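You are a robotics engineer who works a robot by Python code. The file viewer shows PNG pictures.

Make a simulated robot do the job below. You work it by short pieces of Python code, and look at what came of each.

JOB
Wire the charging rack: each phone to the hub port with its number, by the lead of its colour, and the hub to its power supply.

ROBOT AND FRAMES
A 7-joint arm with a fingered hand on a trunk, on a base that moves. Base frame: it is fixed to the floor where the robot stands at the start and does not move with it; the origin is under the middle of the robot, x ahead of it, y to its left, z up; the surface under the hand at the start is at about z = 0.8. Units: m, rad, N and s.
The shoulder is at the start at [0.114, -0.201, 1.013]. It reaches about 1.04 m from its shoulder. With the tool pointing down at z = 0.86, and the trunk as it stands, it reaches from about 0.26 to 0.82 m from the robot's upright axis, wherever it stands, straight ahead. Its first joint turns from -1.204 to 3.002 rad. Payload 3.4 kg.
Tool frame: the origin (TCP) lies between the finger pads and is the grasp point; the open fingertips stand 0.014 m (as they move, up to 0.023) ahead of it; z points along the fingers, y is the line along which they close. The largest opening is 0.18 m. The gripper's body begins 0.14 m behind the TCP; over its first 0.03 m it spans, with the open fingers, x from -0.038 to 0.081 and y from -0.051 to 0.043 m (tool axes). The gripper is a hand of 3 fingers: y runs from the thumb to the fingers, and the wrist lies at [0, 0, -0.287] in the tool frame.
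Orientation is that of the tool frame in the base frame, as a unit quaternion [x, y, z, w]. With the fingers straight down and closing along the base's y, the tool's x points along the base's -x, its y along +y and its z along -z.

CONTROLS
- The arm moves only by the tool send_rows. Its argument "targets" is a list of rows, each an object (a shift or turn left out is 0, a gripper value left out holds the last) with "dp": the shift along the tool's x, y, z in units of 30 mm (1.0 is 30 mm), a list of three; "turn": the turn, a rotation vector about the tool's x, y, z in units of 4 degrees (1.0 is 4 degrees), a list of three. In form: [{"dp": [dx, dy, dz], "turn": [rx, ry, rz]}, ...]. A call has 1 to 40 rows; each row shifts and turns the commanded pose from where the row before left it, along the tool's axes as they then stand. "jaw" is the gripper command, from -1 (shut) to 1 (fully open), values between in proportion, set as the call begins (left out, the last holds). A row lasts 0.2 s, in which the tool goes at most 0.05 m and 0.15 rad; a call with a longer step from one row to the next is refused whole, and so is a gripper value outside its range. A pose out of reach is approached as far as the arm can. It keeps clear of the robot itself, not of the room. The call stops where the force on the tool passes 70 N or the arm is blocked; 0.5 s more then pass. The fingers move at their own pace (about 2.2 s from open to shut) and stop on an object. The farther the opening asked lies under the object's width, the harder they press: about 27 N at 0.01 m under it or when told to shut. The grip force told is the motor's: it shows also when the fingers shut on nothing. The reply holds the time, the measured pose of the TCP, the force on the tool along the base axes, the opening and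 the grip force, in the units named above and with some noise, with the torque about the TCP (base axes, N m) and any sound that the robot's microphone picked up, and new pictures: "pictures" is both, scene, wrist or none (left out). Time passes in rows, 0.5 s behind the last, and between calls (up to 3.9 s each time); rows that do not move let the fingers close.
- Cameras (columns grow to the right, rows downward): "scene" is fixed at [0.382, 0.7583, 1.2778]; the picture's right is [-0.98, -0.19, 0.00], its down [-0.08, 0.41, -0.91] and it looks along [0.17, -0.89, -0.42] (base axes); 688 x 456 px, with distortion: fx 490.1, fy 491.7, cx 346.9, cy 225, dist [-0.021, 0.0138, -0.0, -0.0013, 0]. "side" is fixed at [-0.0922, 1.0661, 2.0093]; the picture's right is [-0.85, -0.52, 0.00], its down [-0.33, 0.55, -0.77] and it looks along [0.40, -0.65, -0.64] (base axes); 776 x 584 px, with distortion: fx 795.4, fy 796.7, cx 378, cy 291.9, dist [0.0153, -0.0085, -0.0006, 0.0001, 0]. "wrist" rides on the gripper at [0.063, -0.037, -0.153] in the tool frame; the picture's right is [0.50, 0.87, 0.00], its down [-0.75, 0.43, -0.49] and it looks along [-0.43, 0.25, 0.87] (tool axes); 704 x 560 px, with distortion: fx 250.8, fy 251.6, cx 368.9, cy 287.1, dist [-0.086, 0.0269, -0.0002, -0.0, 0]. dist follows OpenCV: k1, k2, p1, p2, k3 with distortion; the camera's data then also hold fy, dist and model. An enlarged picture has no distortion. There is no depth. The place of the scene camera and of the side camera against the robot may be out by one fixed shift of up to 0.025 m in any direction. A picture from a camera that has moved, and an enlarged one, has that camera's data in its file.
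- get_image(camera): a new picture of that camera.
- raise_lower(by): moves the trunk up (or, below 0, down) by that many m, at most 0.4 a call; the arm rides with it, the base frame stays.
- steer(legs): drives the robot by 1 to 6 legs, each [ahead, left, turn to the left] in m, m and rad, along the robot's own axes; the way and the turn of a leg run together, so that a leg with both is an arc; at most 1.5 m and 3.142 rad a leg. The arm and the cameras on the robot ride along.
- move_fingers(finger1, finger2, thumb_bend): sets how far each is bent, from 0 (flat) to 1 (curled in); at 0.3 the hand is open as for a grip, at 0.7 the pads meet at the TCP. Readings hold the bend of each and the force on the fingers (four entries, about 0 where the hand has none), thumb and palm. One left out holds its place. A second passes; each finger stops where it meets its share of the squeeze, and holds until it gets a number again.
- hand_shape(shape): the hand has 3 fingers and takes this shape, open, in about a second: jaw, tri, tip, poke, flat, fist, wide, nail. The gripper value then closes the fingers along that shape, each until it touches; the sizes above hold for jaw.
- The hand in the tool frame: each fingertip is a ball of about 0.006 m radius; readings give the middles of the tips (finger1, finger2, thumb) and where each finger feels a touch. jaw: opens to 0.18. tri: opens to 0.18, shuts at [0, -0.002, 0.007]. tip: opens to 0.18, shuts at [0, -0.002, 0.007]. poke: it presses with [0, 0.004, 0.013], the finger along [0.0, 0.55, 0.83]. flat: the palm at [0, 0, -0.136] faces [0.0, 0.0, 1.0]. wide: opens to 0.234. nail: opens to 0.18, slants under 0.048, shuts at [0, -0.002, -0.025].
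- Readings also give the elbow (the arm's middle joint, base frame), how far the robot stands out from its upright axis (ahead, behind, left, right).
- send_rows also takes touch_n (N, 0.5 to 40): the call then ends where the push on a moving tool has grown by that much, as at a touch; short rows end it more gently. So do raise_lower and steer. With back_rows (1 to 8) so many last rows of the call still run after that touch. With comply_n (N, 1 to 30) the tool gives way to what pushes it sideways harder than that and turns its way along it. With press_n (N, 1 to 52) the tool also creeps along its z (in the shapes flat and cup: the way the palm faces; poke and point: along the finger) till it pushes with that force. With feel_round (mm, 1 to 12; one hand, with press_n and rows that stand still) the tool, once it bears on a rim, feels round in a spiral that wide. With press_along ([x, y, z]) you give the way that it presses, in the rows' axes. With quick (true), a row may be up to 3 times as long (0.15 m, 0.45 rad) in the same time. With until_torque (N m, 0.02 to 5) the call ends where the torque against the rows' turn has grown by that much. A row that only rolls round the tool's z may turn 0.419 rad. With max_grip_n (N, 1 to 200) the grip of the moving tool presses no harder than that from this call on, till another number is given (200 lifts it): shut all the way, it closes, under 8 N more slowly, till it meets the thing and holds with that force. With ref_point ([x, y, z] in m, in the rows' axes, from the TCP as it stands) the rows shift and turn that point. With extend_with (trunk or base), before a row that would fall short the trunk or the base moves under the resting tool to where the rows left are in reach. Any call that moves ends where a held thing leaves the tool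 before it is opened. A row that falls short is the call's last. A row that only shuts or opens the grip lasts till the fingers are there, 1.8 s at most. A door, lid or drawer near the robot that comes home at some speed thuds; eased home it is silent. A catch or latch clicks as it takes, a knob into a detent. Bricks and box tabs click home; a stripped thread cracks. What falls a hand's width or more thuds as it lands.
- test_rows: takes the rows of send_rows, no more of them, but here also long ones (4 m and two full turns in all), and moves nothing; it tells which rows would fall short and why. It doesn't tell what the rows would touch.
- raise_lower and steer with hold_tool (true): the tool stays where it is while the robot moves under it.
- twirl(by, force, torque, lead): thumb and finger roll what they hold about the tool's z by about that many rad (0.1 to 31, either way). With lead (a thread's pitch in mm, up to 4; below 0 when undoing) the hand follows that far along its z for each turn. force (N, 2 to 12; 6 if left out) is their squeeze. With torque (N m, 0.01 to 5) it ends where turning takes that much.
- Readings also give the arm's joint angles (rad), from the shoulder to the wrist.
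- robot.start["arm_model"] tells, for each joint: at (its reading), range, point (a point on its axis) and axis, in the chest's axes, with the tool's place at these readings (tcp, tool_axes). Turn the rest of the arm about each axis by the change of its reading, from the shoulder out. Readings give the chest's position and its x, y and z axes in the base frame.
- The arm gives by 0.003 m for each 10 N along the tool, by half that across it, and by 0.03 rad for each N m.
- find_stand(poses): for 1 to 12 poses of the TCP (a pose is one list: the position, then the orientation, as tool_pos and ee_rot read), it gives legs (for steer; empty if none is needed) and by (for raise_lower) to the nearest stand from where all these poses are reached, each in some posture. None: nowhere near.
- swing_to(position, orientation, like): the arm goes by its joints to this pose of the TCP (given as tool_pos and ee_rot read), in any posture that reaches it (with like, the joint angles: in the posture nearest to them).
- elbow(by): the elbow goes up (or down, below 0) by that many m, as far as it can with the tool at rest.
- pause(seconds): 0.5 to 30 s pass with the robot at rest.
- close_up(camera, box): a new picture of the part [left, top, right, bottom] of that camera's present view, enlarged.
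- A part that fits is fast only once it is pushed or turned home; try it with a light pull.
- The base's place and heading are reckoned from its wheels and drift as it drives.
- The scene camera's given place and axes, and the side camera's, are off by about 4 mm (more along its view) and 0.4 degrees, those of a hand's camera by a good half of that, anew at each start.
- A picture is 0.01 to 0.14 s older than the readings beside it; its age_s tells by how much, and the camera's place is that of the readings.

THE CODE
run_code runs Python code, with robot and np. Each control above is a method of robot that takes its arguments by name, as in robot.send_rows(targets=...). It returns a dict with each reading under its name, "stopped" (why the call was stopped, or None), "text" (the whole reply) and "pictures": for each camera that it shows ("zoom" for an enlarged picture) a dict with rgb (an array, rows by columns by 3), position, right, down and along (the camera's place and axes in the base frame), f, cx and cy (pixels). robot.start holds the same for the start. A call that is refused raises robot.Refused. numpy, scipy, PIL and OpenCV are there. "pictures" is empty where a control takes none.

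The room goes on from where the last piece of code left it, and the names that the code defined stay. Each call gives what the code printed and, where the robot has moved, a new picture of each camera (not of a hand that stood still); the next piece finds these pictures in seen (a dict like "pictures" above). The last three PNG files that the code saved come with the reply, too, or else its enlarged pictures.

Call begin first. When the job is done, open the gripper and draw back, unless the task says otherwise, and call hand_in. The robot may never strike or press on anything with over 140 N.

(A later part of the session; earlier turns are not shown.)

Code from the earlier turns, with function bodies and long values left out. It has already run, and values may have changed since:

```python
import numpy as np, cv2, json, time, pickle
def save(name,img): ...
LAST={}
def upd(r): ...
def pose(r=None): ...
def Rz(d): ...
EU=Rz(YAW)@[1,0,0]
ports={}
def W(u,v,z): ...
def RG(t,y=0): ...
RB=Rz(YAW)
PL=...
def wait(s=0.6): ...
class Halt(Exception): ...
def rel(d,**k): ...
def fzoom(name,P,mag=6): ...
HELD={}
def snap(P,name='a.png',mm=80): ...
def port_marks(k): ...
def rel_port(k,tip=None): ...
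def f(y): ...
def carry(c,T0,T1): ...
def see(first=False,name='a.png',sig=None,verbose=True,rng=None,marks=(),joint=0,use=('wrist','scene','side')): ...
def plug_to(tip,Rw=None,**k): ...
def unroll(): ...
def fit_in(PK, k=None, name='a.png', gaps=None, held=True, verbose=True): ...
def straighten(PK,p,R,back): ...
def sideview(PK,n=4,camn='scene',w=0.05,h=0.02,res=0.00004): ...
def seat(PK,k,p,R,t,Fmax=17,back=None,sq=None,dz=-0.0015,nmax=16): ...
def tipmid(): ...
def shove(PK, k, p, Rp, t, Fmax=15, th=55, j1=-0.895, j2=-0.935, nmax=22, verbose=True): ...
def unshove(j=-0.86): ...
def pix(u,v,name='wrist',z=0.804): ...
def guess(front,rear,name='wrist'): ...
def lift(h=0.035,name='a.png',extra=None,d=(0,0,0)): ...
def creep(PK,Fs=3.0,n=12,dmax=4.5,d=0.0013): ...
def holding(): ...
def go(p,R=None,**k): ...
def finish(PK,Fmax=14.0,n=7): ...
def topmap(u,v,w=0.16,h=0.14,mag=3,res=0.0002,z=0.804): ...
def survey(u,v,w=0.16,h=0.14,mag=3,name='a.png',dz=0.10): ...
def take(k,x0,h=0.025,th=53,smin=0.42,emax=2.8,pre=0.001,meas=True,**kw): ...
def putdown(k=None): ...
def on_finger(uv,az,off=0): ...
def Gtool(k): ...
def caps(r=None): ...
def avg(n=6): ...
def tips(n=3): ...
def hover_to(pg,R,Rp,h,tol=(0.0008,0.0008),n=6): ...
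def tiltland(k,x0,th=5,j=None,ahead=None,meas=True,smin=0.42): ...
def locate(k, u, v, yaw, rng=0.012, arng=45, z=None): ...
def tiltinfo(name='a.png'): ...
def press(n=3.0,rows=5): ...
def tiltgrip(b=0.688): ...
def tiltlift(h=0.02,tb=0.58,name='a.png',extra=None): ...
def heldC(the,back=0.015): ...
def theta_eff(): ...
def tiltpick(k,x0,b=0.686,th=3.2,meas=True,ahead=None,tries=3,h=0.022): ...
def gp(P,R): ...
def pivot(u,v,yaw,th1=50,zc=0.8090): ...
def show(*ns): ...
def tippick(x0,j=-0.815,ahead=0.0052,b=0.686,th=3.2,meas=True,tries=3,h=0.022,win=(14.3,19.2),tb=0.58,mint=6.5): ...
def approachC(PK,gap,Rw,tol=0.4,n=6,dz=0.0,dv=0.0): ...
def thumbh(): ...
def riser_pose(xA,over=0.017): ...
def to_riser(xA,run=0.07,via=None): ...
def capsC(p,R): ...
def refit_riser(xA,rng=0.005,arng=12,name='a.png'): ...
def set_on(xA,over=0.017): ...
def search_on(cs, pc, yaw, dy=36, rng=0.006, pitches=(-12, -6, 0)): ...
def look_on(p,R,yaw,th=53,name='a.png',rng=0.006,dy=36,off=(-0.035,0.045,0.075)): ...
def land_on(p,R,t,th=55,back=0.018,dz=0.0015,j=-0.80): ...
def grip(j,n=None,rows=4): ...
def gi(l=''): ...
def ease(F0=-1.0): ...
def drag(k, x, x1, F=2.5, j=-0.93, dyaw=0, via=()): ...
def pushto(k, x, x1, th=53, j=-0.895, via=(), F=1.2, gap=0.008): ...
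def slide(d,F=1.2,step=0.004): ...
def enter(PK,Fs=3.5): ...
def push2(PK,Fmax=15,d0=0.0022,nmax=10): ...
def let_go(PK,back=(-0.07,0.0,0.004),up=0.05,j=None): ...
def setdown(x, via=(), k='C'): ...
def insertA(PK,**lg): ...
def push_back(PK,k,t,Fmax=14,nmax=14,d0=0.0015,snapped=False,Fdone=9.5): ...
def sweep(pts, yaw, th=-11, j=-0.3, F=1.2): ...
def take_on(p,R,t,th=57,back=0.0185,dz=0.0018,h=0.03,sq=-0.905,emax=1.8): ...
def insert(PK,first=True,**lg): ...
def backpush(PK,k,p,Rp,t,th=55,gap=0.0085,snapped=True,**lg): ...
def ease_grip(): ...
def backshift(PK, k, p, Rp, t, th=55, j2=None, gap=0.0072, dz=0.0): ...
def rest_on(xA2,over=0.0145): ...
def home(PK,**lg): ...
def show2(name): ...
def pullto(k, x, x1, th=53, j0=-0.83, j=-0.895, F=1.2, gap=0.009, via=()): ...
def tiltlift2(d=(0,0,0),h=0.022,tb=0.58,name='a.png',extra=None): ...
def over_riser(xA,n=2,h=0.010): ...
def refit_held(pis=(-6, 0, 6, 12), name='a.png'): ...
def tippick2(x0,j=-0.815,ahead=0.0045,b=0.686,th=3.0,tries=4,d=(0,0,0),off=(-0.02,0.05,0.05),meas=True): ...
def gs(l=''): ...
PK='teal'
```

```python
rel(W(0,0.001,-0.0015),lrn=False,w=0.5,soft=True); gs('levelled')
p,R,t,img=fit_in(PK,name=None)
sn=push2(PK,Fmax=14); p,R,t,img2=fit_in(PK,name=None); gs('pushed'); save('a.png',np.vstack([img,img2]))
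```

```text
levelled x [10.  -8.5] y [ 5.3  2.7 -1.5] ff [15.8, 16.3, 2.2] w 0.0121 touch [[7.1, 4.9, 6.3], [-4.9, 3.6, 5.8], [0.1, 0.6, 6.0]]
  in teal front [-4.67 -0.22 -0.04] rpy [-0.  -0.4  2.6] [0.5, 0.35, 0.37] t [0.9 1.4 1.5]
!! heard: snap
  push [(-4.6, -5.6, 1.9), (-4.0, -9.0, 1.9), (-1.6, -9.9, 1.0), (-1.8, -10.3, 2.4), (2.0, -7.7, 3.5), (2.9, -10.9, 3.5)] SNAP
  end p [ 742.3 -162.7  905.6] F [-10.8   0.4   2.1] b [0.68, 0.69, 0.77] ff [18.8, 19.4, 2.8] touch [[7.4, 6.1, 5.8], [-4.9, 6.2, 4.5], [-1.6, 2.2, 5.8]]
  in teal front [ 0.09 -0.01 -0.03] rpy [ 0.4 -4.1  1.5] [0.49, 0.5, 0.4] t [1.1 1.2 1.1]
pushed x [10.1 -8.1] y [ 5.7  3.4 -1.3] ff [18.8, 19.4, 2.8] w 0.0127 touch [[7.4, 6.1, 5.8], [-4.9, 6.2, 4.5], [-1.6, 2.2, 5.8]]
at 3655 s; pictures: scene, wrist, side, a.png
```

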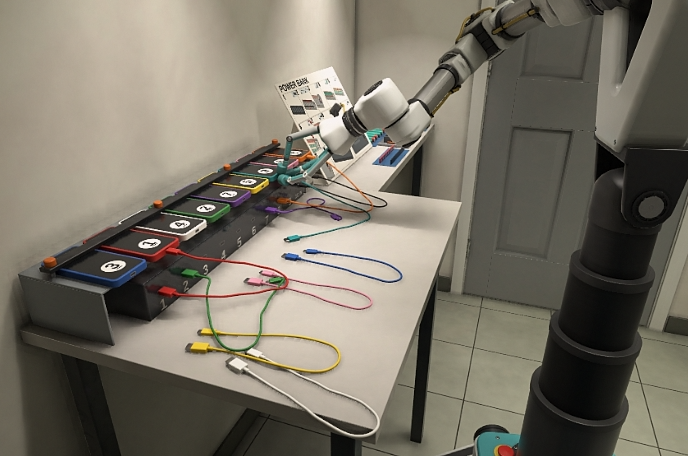

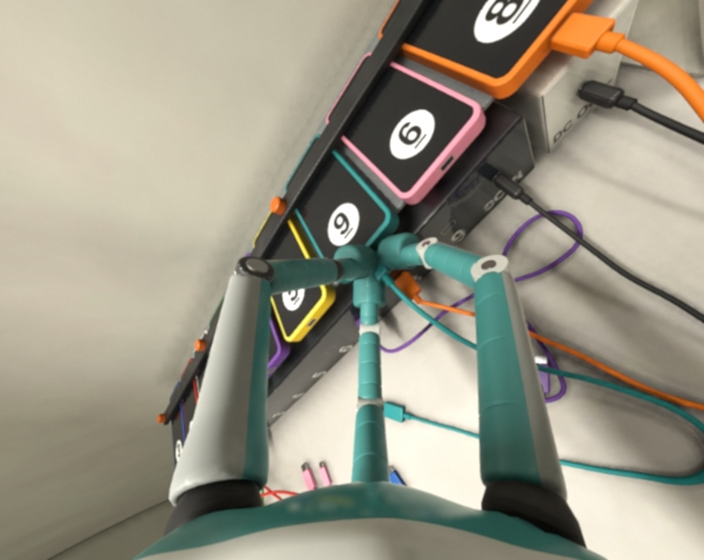

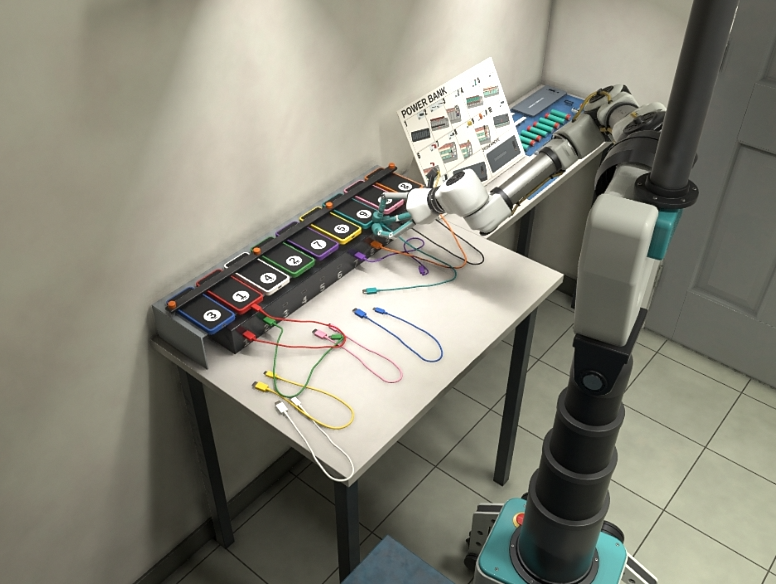

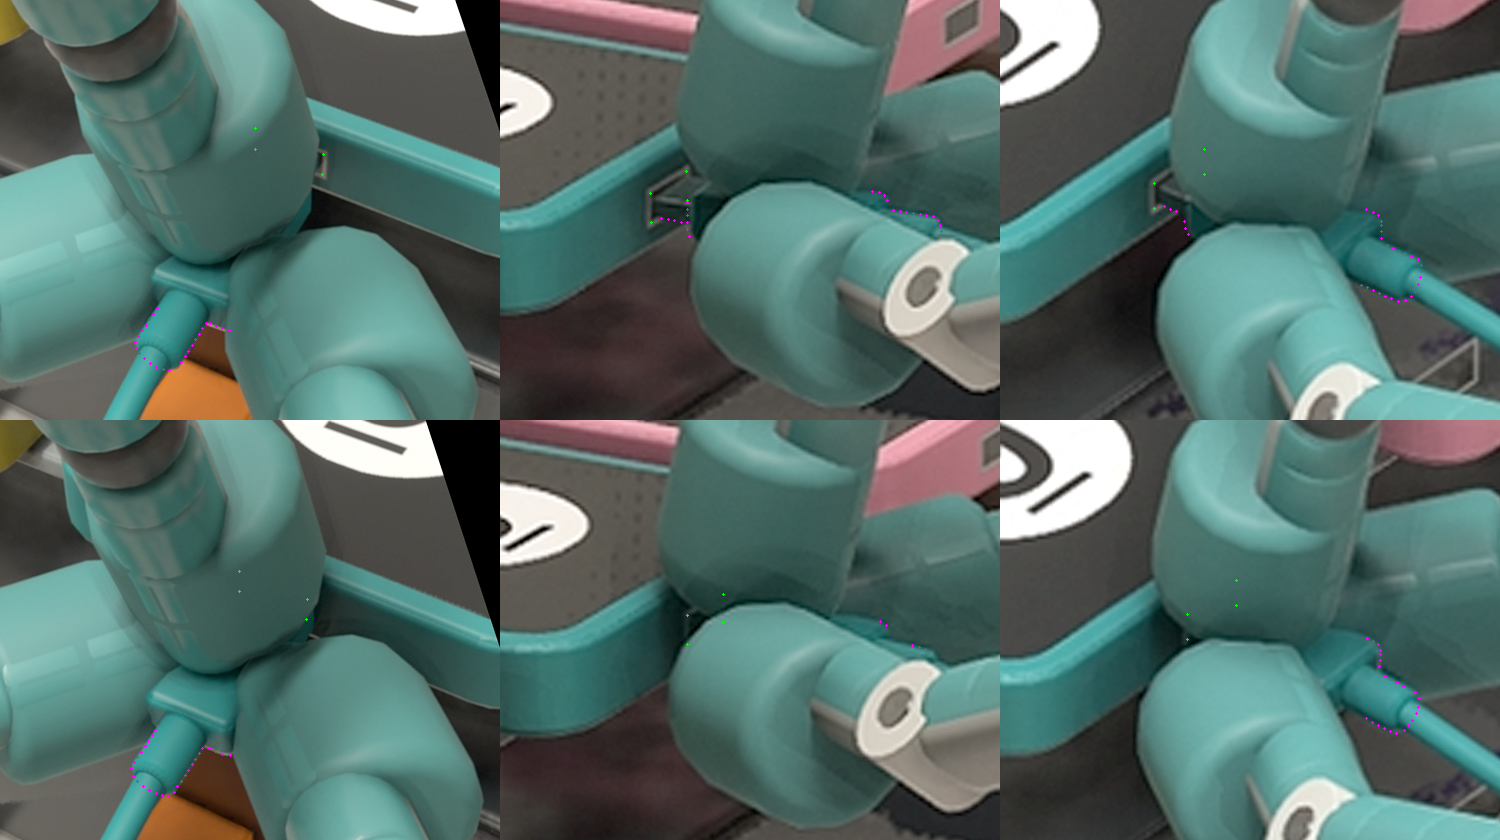

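```python
src='''
def finish(PK,p,R,t,sn,**lg):
    k=HELD['k']; g=rel_port(PK,p)[0]
    if g<-PL[k]['sl']+3.3: raise Halt('too shallow to let go')
    if not sn and g<-1.5: p=p-0.0012*R[:,0]
    if g>-1.5: R=RB; p=ports[PK]+min(g,0)/1000*EU
    backshift(PK,k,p,R,t); sn=push_back(PK,k,t,snapped=sn or g>-1.5); lg['j']=-0.80
    return let_go(PK,**lg)
def gs(l=''):
    r=LAST; T=np.array(r['fingertips'])*1000; t=r.get('touch') or [None]*3
    print(l,'x',np.round(T[:2,0],1),'y',np.round(T[:,1],1),'ff',[r['finger forces'][i] for i in (0,1,4)],'w',r['grip_width'],'touch',[None if a is None else np.round(np.array(a)*1000,1).tolist() for a in t])
'''
open('/workdir/lib51.py','w').write(src); exec(src)
out=finish(PK,p,R,t,sn,back=(-0.05,0.03,0.02),up=0.03)
```

```text
opened p [ 740.9 -164.6  906.9] F [0.  0.5 0.1] b [0.67, 0.68, 0.68] ff [0.4, 0.6, 0.0] touch [[7.5, 6.6, 5.7], [-5.5, 5.5, 4.9], None]
  astride [ 0.6  2.  -0.6]
  narrowed x [ 7.5 -7.5] h [96.4 98.2] p [ 725.5 -163.6  904.3] F [-2.8 -0.2  0.4] b [0.69, 0.69, 0.69] ff [3.0, 1.5, 0.0] touch [[3.2, 2.5, 8.9], [-3.8, 3.1, 7.8], None]
!! stopped in row 1: the held thing left the tool; the commanded pose is now the measured one
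STOPPED: stopped in row 1: the held thing left the tool; the commanded pose is now the measured one
  push (u,v,z,F,x) [(-26.2, -1.0, 0.3, -2.6, 8.7), (-26.6, 1.7, -0.6, -3.7, 8.8), (-26.8, 0.8, -2.2, -4.9, 9.0), (-23.8, 1.4, -1.9, -7.2, 9.0), (-19.3, 1.3, 1.7, -1.5, 10.6)] SNAP
  end p [ 733.8 -162.9  905.5] F [-1.5 -1.4 -0. ] b [0.68, 0.68, 0.68] ff [4.4, 2.6, 0.1] touch [[5.7, 3.2, 8.0], [-5.7, 4.4, 7.6], None]
  open p [ 733.7 -162.4  905.2] F [ 0.5 -1.3  0.5] b [0.66, 0.66, 0.66] ff [0.3, 0.1, 0.0] touch [[7.0, 9.2, 7.5], None, None]
  in teal front [-0.14  0.04 -0.06] rpy [-0.2 -1.9 -1.6] [0.53, 0.53, 0.59] t [ 0.1 -1.   0.2]
  SEATED teal
at 3684 s; pictures: scene, wrist, side, a.png
```

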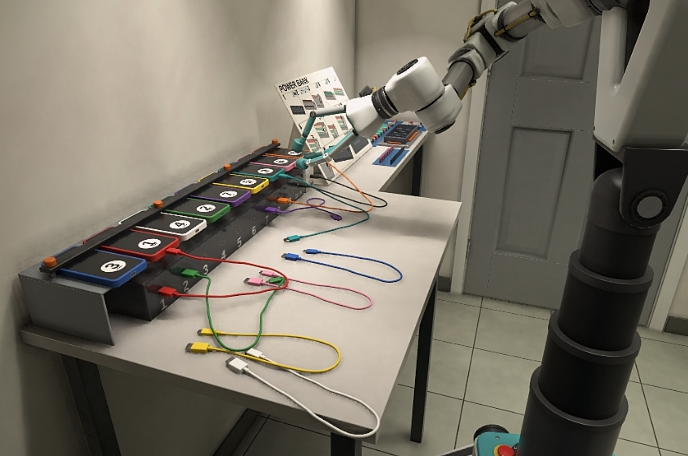

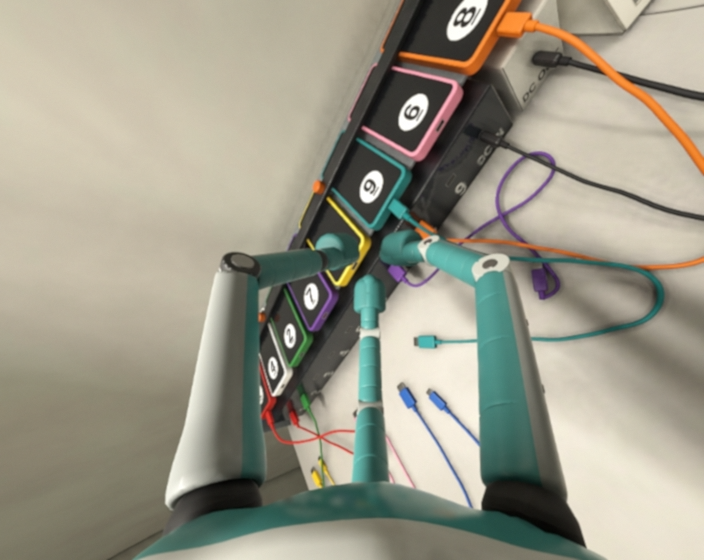

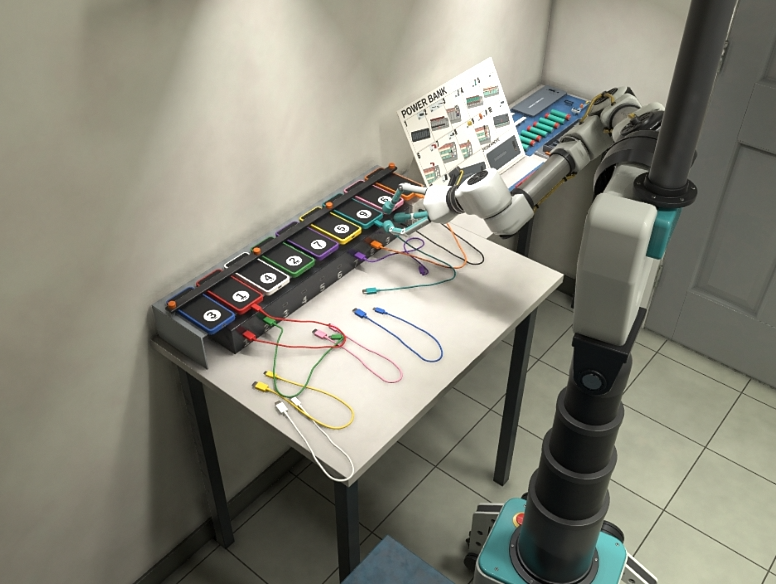

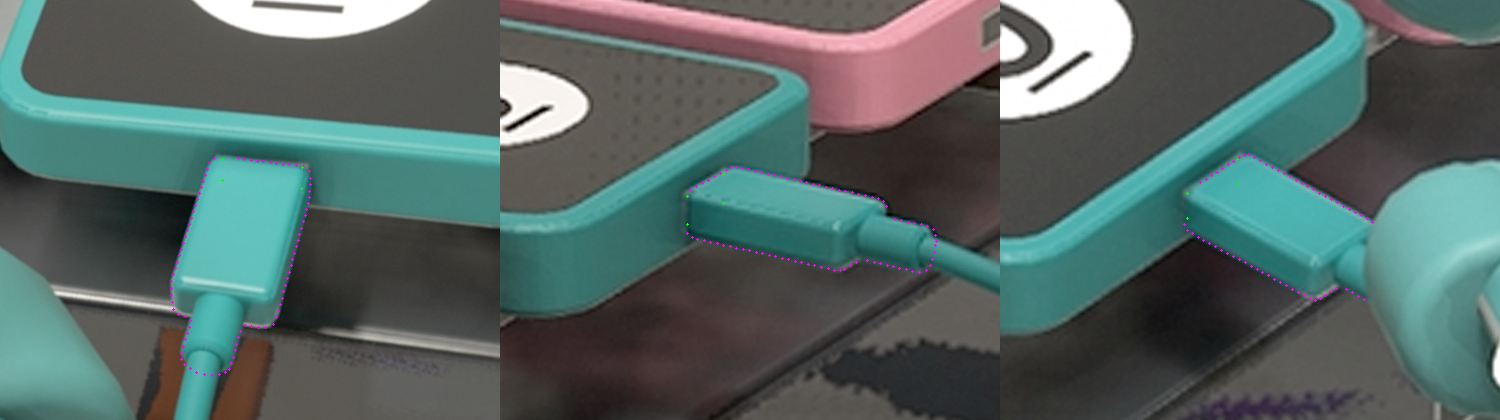

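```python
go(W(0.62,-0.06,0.97),RG(50,0),w=0.8)
im=topmap(0.62,-0.18,0.30,0.28,2.2); save('a.png',im)
a=robot.close_up(camera='scene',box=[250,160,420,260])['pictures']['zoom']['rgb']
b=robot.close_up(camera='side',box=[340,210,500,320])['pictures']['zoom']['rgb']
h=min(a.shape[0],b.shape[0]); save('b.png',np.hstack([a[:h],b[:h]]))
```

```text
at 3687 s; pictures: scene, wrist, side, a.png, b.png
```

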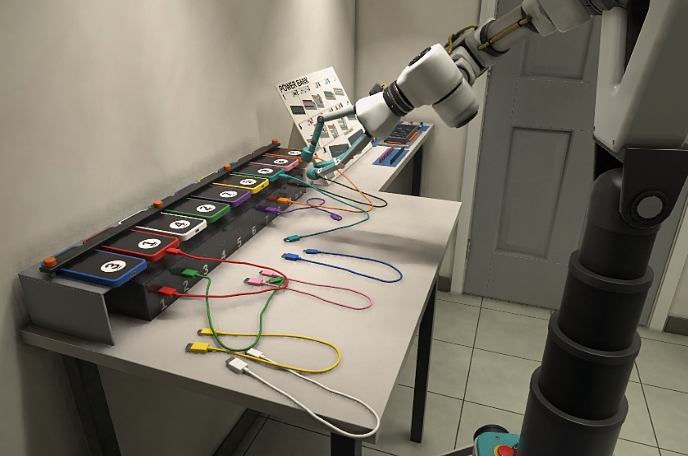

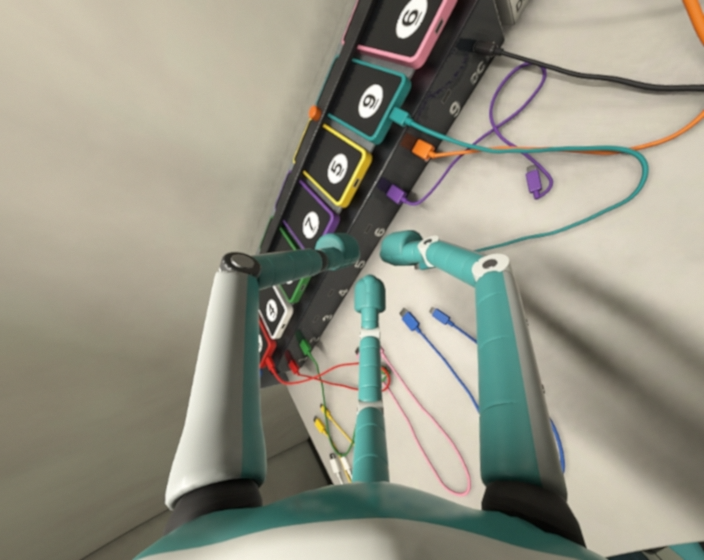

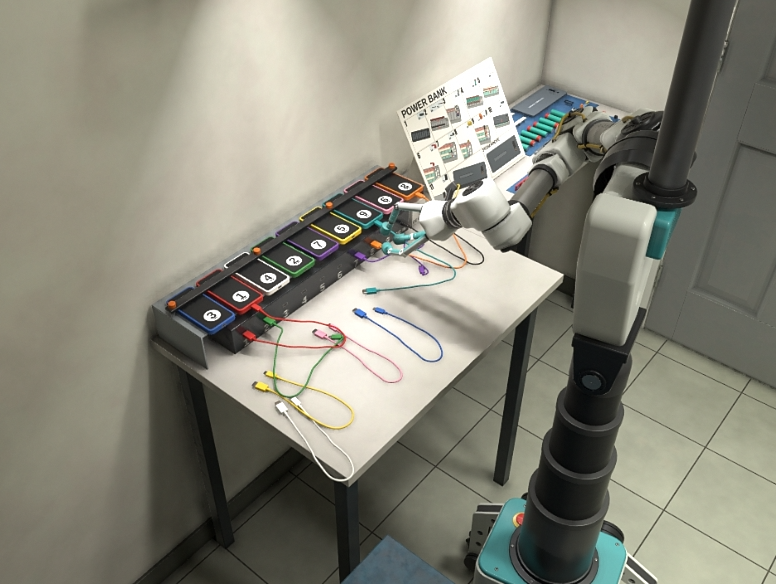

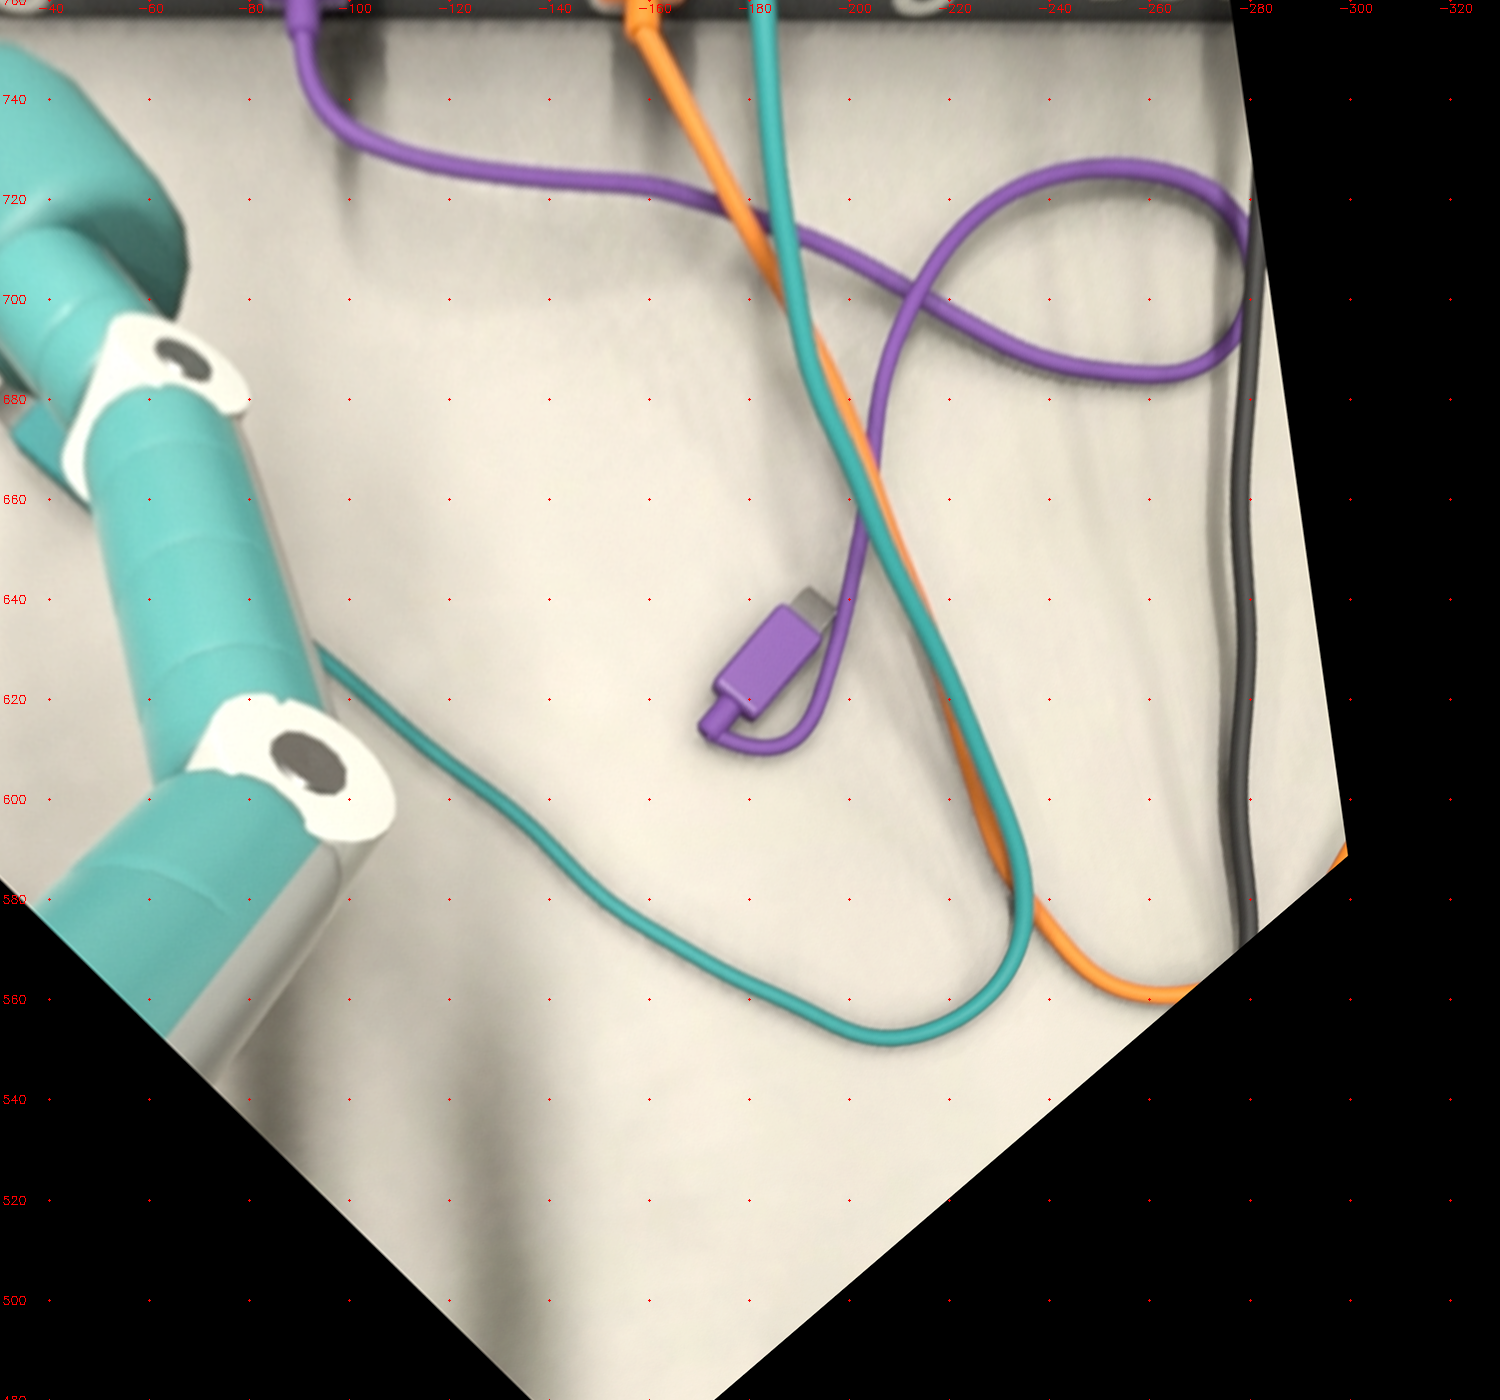

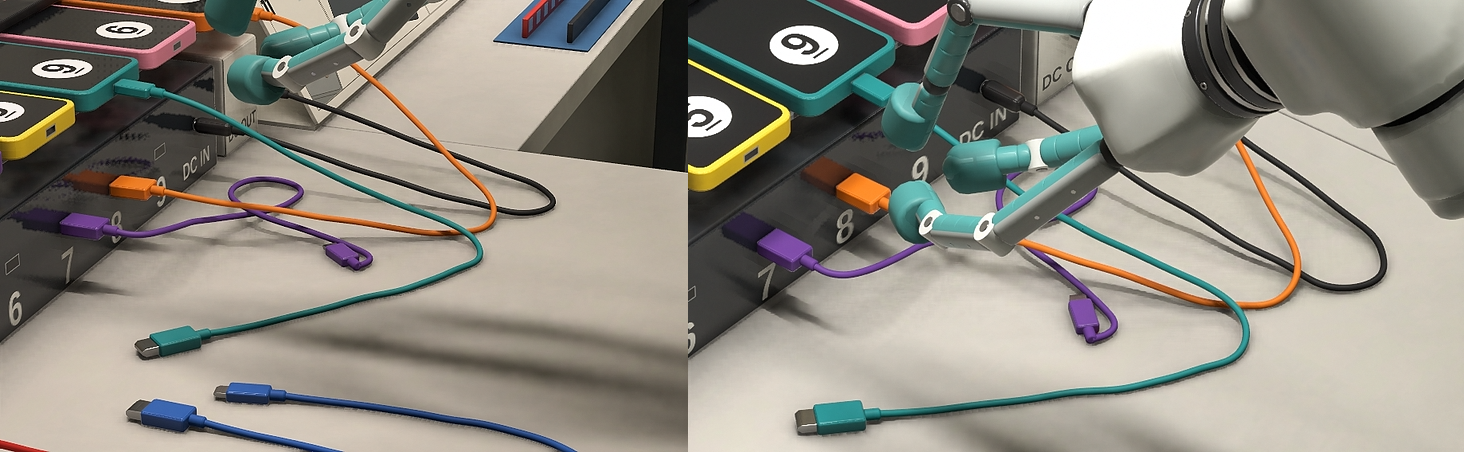

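```python
xA,s=locate('A',0.672,-0.04,40,0.015,25,z=fzoom('side',W(0.66,-0.05,0.803)))
PK='H9'
out=take('A',xA,back=0.018); gi('held'); print(theta_eff())
```

```text
locate A [678.7 -35.1  48.8] 0.6
fit A [676.4 -37.   48.7] 0.54
  landed [-1.2  0.6  0.9] x [ 12.7 -12.6] h [8.  8.3]
  touch p [662.6 -51.9 817.9] F [-0.5 -0.5  3.2] b [0.66, 0.66, 0.66] ff [3.2, 3.2, 0.1] touch [[11.7, 10.0, 13.0], [-9.5, 9.3, 13.3], None]
  sq x [ 12.9 -13.4] h [6.8 5.7] p [664.6 -50.9 816.8] F [0.3 0.4 2.6] b [0.66, 0.66, 0.68] ff [4.1, 3.9, 0.1] touch [[10.6, 7.9, 9.7], [-11.2, 8.9, 9.1], None]
  lifted p [665.  -52.9 840.9] F [0.1 0.3 0.1] b [0.67, 0.67, 0.68] ff [6.7, 6.6, 0.1] touch [[7.6, 6.7, 7.6], [-8.3, 7.5, 8.0], None]
  t [0.1 0.6 0.7] 4 tip [685.56 -28.86 827.95] rpy [ 0.7  0.3 48.4] slip [ 1.7  0.3 -0.7] [0.44, 0.5, 0.48]
  grip in plug frame [-20.2  -0.3   3.8]
held tips [[11.6, 6.8, 6.7], [-12.2, 6.3, 7.8], [-0.1, -13.4, 8.8]] ff [8.0, 8.0, 0.1] w 0.012 gf 0.1 F [ 0.1  0.3 -0.1] touch [[8.1, 7.0, 6.7], [-8.0, 5.2, 7.8], None]
53.55271532654582
at 3709 s; pictures: scene, wrist, side, a.png
```

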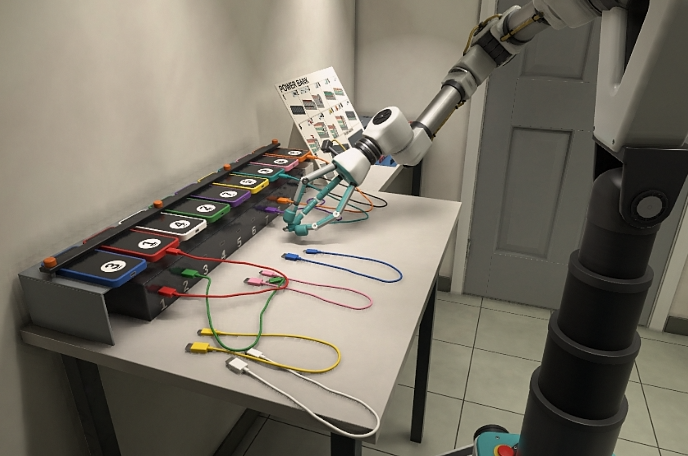

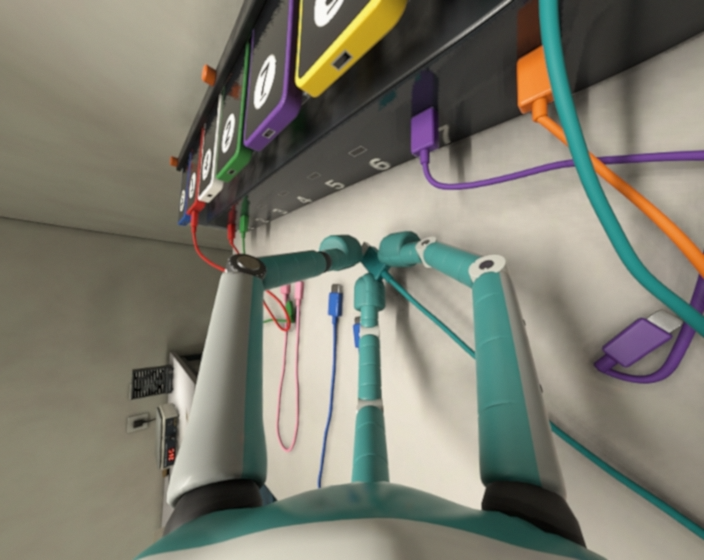

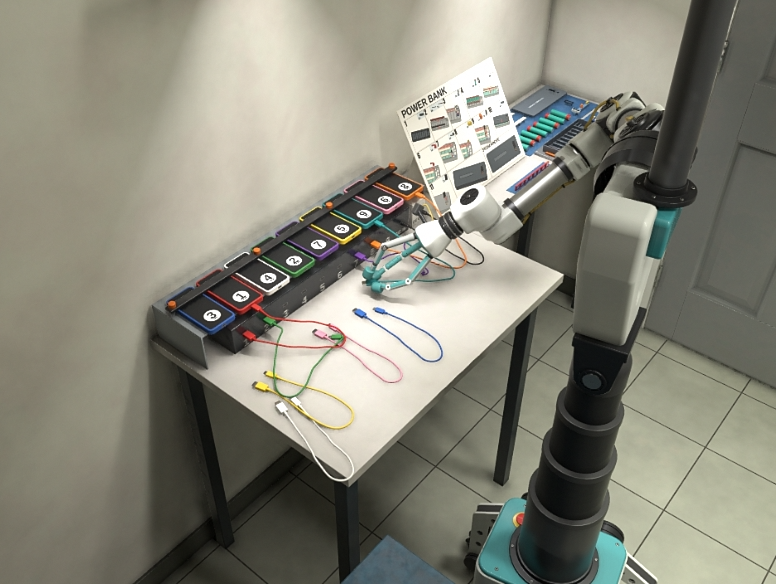

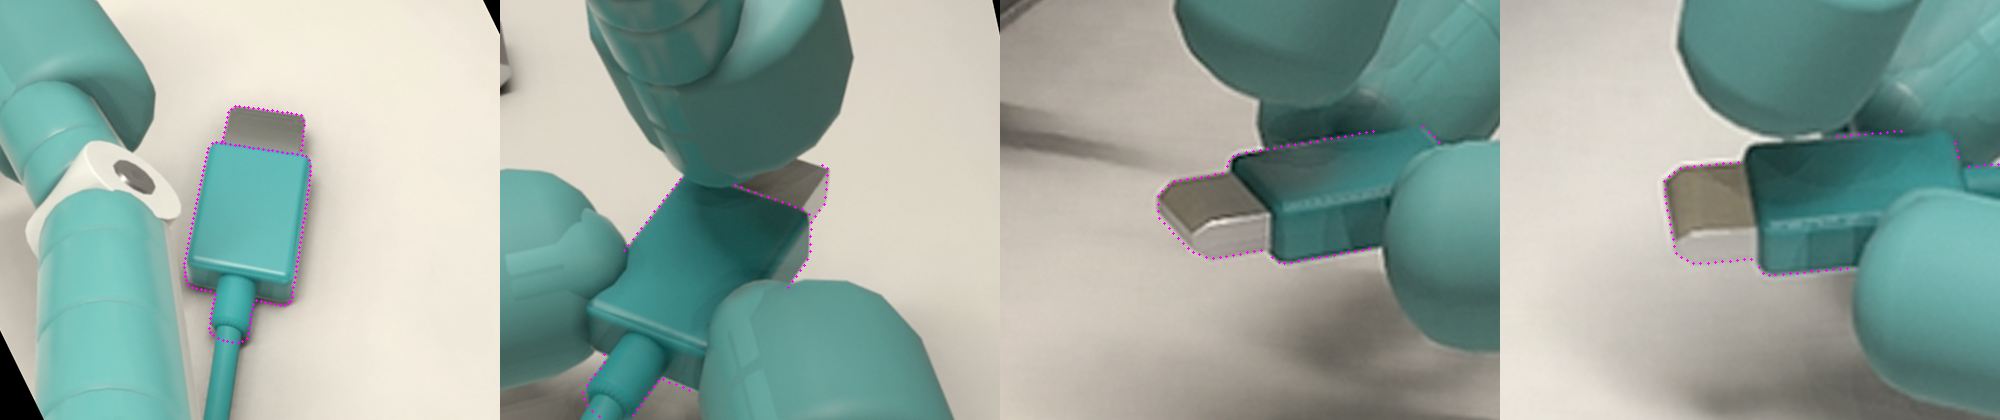

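```python
plug_to(W(0.665,-0.05,0.905),RB@Rz(25),step=0.008,w=0)
plug_to(W(0.655,-0.15,0.915),RB@Rz(5),step=0.008,w=0)
plug_to(W(0.68,-0.235,0.905),RB,step=0.008,w=0)
plug_to(W(0.705,-0.232,0.852),RB,step=0.006,w=0,touch_n=4)
plug_to(ports[PK]-0.04*EU,step=0.005); gi('there')
see(True,marks=[port_marks(PK)],rng=0.003)
```

```text
there tips [[11.1, 5.6, 6.6], [-11.2, 6.3, 7.3], [-0.1, -13.4, 8.8]] ff [14.5, 14.5, 0.0] w 0.0117 gf 0.0 F [ 0.   0.1 -0.1] touch [[8.2, 6.4, 7.6], [-8.4, 5.8, 7.4], None]
  t [1.2 0.6 0.8] 3 tip [ 719.63 -211.83  836.56] rpy [ 0.3  0.4 -0.2] slip [-1.4 -1.  -0.6] [0.4, 0.45, 0.56]
at 3722 s; pictures: scene, wrist, side, a.png
```

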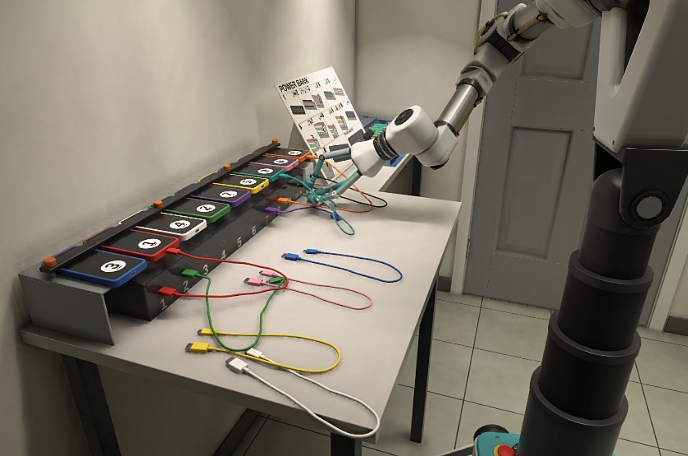

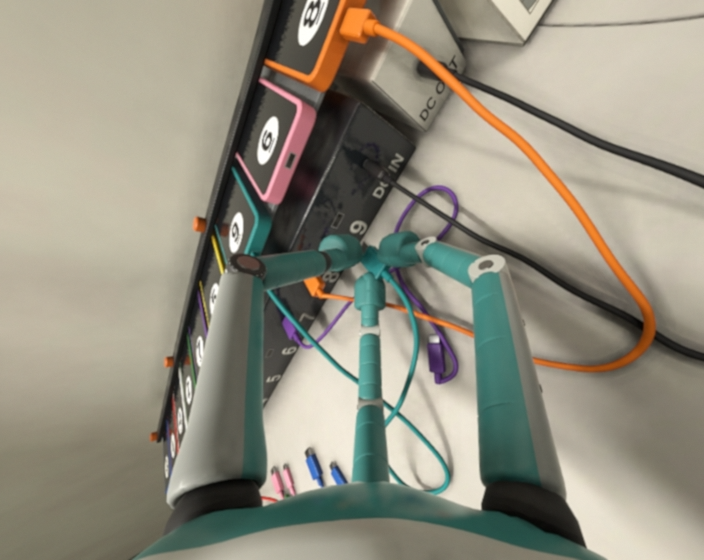

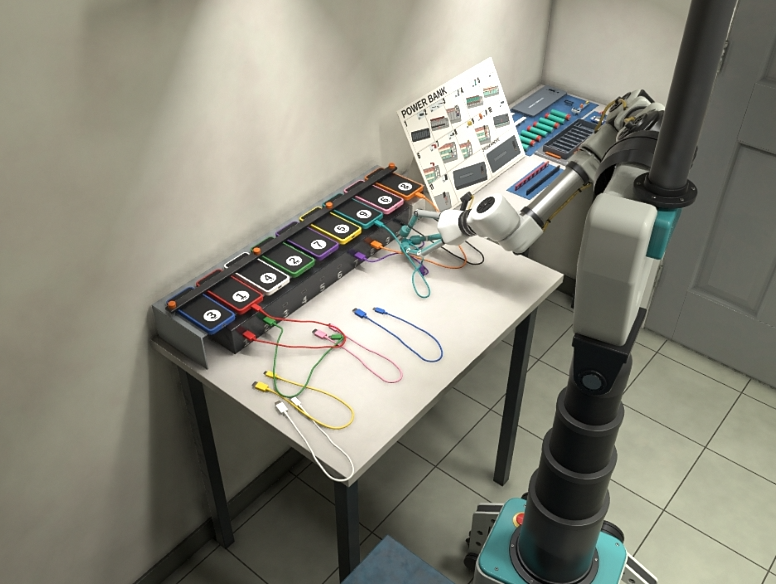

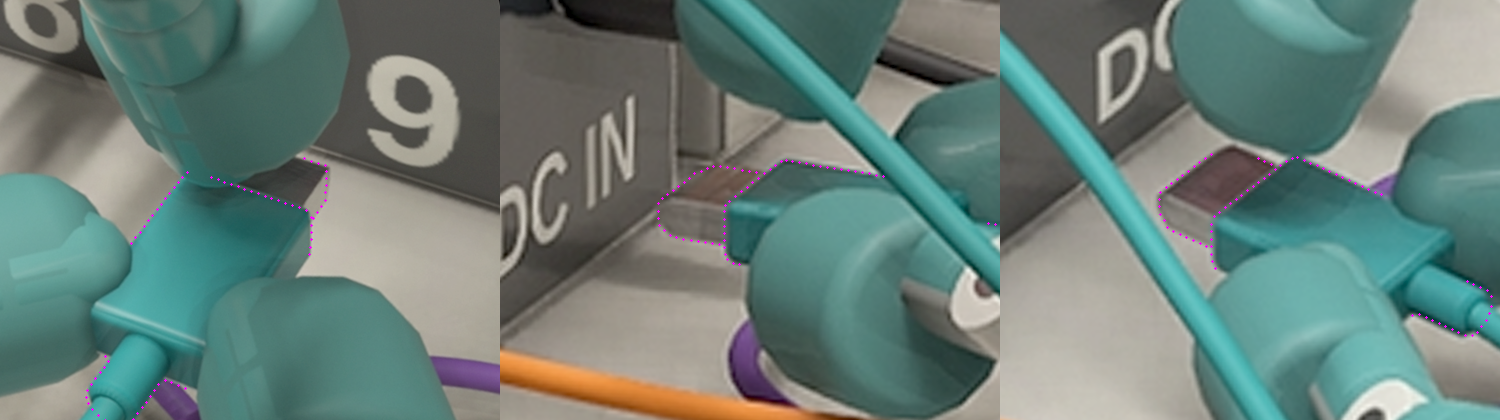

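```python
out=insert(PK,first=False,back=(-0.04,-0.015,0.02),up=0.06)
```

```text
t [0.5 0.8 1. ] 2 tip [ 745.86 -210.93  839.39] rpy [-0.2 -0.8  0.4] slip [ 1.   0.8 -1.2] [0.41, 0.43, 0.37]
  approach [-5.34 -0.34 -1.01] tries 3
  t [0.4 0.9 1.3] 3 tip [ 753.24 -212.2   840.74] rpy [ 0.3  0.1 -0.7] slip [0.5 0.9 2.2] [0.45, 0.42, 0.36]
  before [-4.93  0.6   1.44]
  approach [-2.96 -0.25 -0.69] tries 4
  creep [(-2.0, -0.9, 0.9, -0.1), (-1.2, -0.4, 0.1, -0.1), (-0.7, 0.6, -0.5, -0.2), (1.1, -1.4, -1.0, -0.3), (1.2, -0.5, 0.0, -0.4), (2.6, -0.4, -1.0, -2.5), (3.5, -0.3, -0.4, -3.3), (3.9, -0.2, 0.0, -3.5)]
  crept p [ 730.3 -214.6  851.3] F [-3.5  0.4  0.8] b [0.67, 0.67, 0.68] ff [18.3, 18.7, 0.0] touch [[7.7, 7.5, 6.2], [-8.3, 7.1, 7.2], None]
  in H9 front [-6.67 -0.4  -0.7 ] rpy [ 0.2 -3.5  0.6] [0.44, 0.46, 0.4] t [ 0.7 -0.   1.7]
!! heard: snap
  push [(-7.6, -5.2, 0.1), (-4.8, -7.4, 0.0), (-3.6, -7.7, 0.0), (-2.3, -11.2, 0.1), (0.8, -9.4, 0.7), (1.3, -9.9, 1.3), (1.6, -12.6, 3.7)] SNAP
  end p [ 738.6 -213.3  849.9] F [-12.8   0.4   2.7] b [0.67, 0.67, 0.67] ff [19.1, 19.7, 3.5] touch [[7.7, 5.2, 7.2], [-7.9, 6.4, 7.6], [0.3, -13.0, 14.3]]
  in H9 front [ 0.65  0.01 -0.1 ] rpy [ 0.  -4.1  0.1] [0.49, 0.47, 0.41] t [ 1.6  1.6 -0. ]
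  opened p [ 733.7 -215.2  849.3] F [-5.2  0.4 -0.4] b [0.66, 0.66, 0.65] ff [1.5, 1.2, 5.1] touch [[8.2, 7.8, 6.8], [-8.2, 8.4, 6.9], [-0.7, -19.1, 15.1]]
  astride [2.3 0.2 1. ]
  narrowed x [ 8.9 -8.8] h [39.6 39.5] p [ 724.4 -214.   848.5] F [-4.  -0.3  0.4] b [0.68, 0.68, 0.69] ff [2.2, 2.2, 0.1] touch [[7.2, 2.8, 9.8], [-8.4, 2.7, 10.8], None]
!! stopped in row 1: the held thing left the tool; the commanded pose is now the measured one
STOPPED: stopped in row 1: the held thing left the tool; the commanded pose is now the measured one
  push (u,v,z,F,x) [(-30.2, 1.8, -0.4, -4.0, 9.4), (-28.3, 1.2, -0.6, -4.8, 10.6), (-30.0, 1.1, -2.1, -5.7, 10.1), (-29.2, 1.6, -2.4, -7.5, 10.2), (-27.1, 0.1, -2.1, -9.4, 9.9), (-27.1, 0.6, -1.4, -12.6, 10.2)] SNAP
  end p [ 727.  -213.7  847.4] F [-12.6   1.   -0.1] b [0.68, 0.68, 0.68] ff [4.0, 11.3, 0.0] touch [[6.0, 5.4, 9.3], [-9.1, 3.2, 9.7], None]
  open p [ 726.  -213.5  846.7] F [-0.8  0.1 -0.3] b [0.66, 0.66, 0.66] ff [0.0, 0.1, 0.0] touch []
  in H9 front [-0.04 -0.12  0.13] rpy [ 0.4  1.  -0.1] [0, 0.53, 0.53] t [-0.6  0.5  0.9]
  SEATED H9
at 3788 s; pictures: scene, wrist, side, a.png
```

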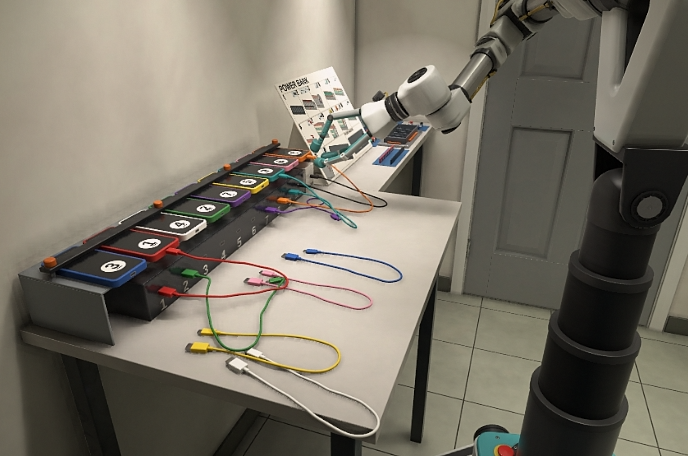

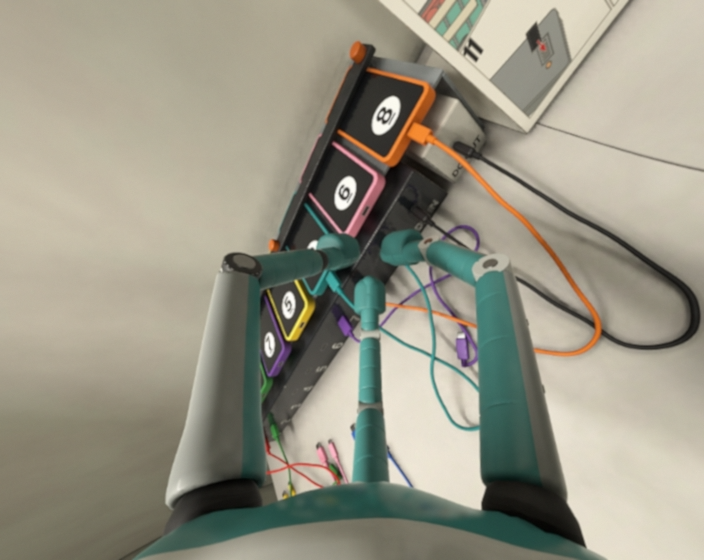

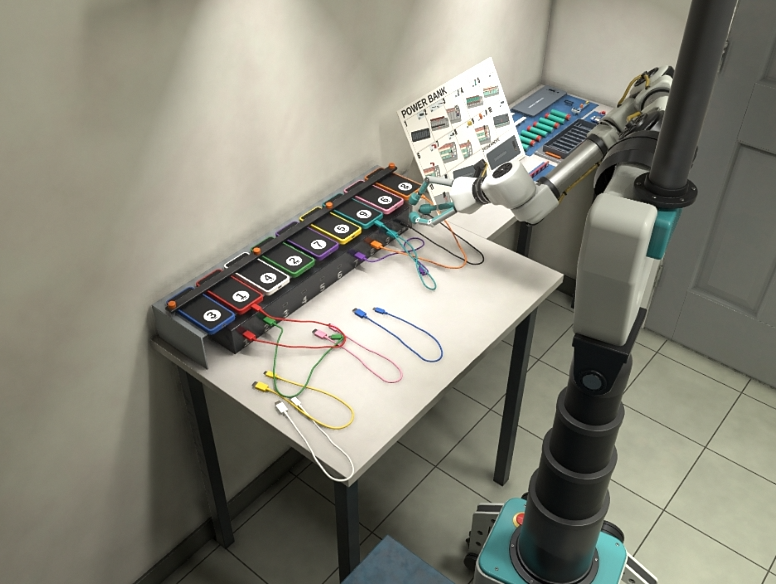

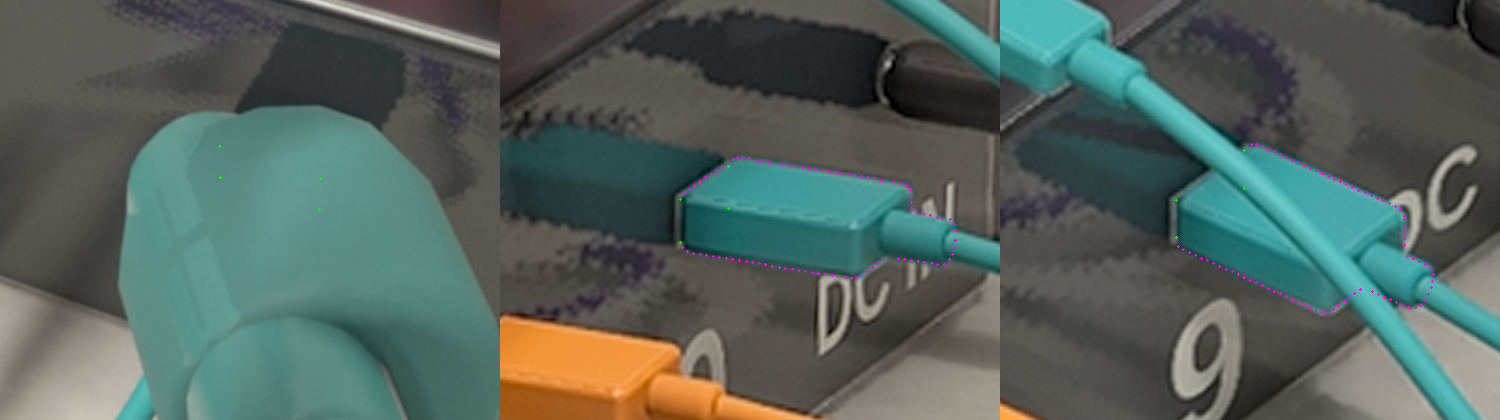

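```python
go(W(0.62,-0.04,0.97),RG(45,0),w=0.8)
im=topmap(0.64,-0.16,0.26,0.24,2.0); save('a.png',im)
r=upd(robot.hand_shape(shape='poke')); wait(0.5); print(np.round(np.array(LAST['fingertips'])*1000,1),LAST['bend'])
snap(pose()[0]-0.04*pose()[1][:,2],'b.png',mm=220)
```

```text
[[ 12.6   7.4 -46. ]
 [-13.5   7.9 -46. ]
 [  0.5  -0.3   7.1]] [0.74, 0.74, 0.7]
at 3794 s; pictures: scene, wrist, side, a.png, b.png
```

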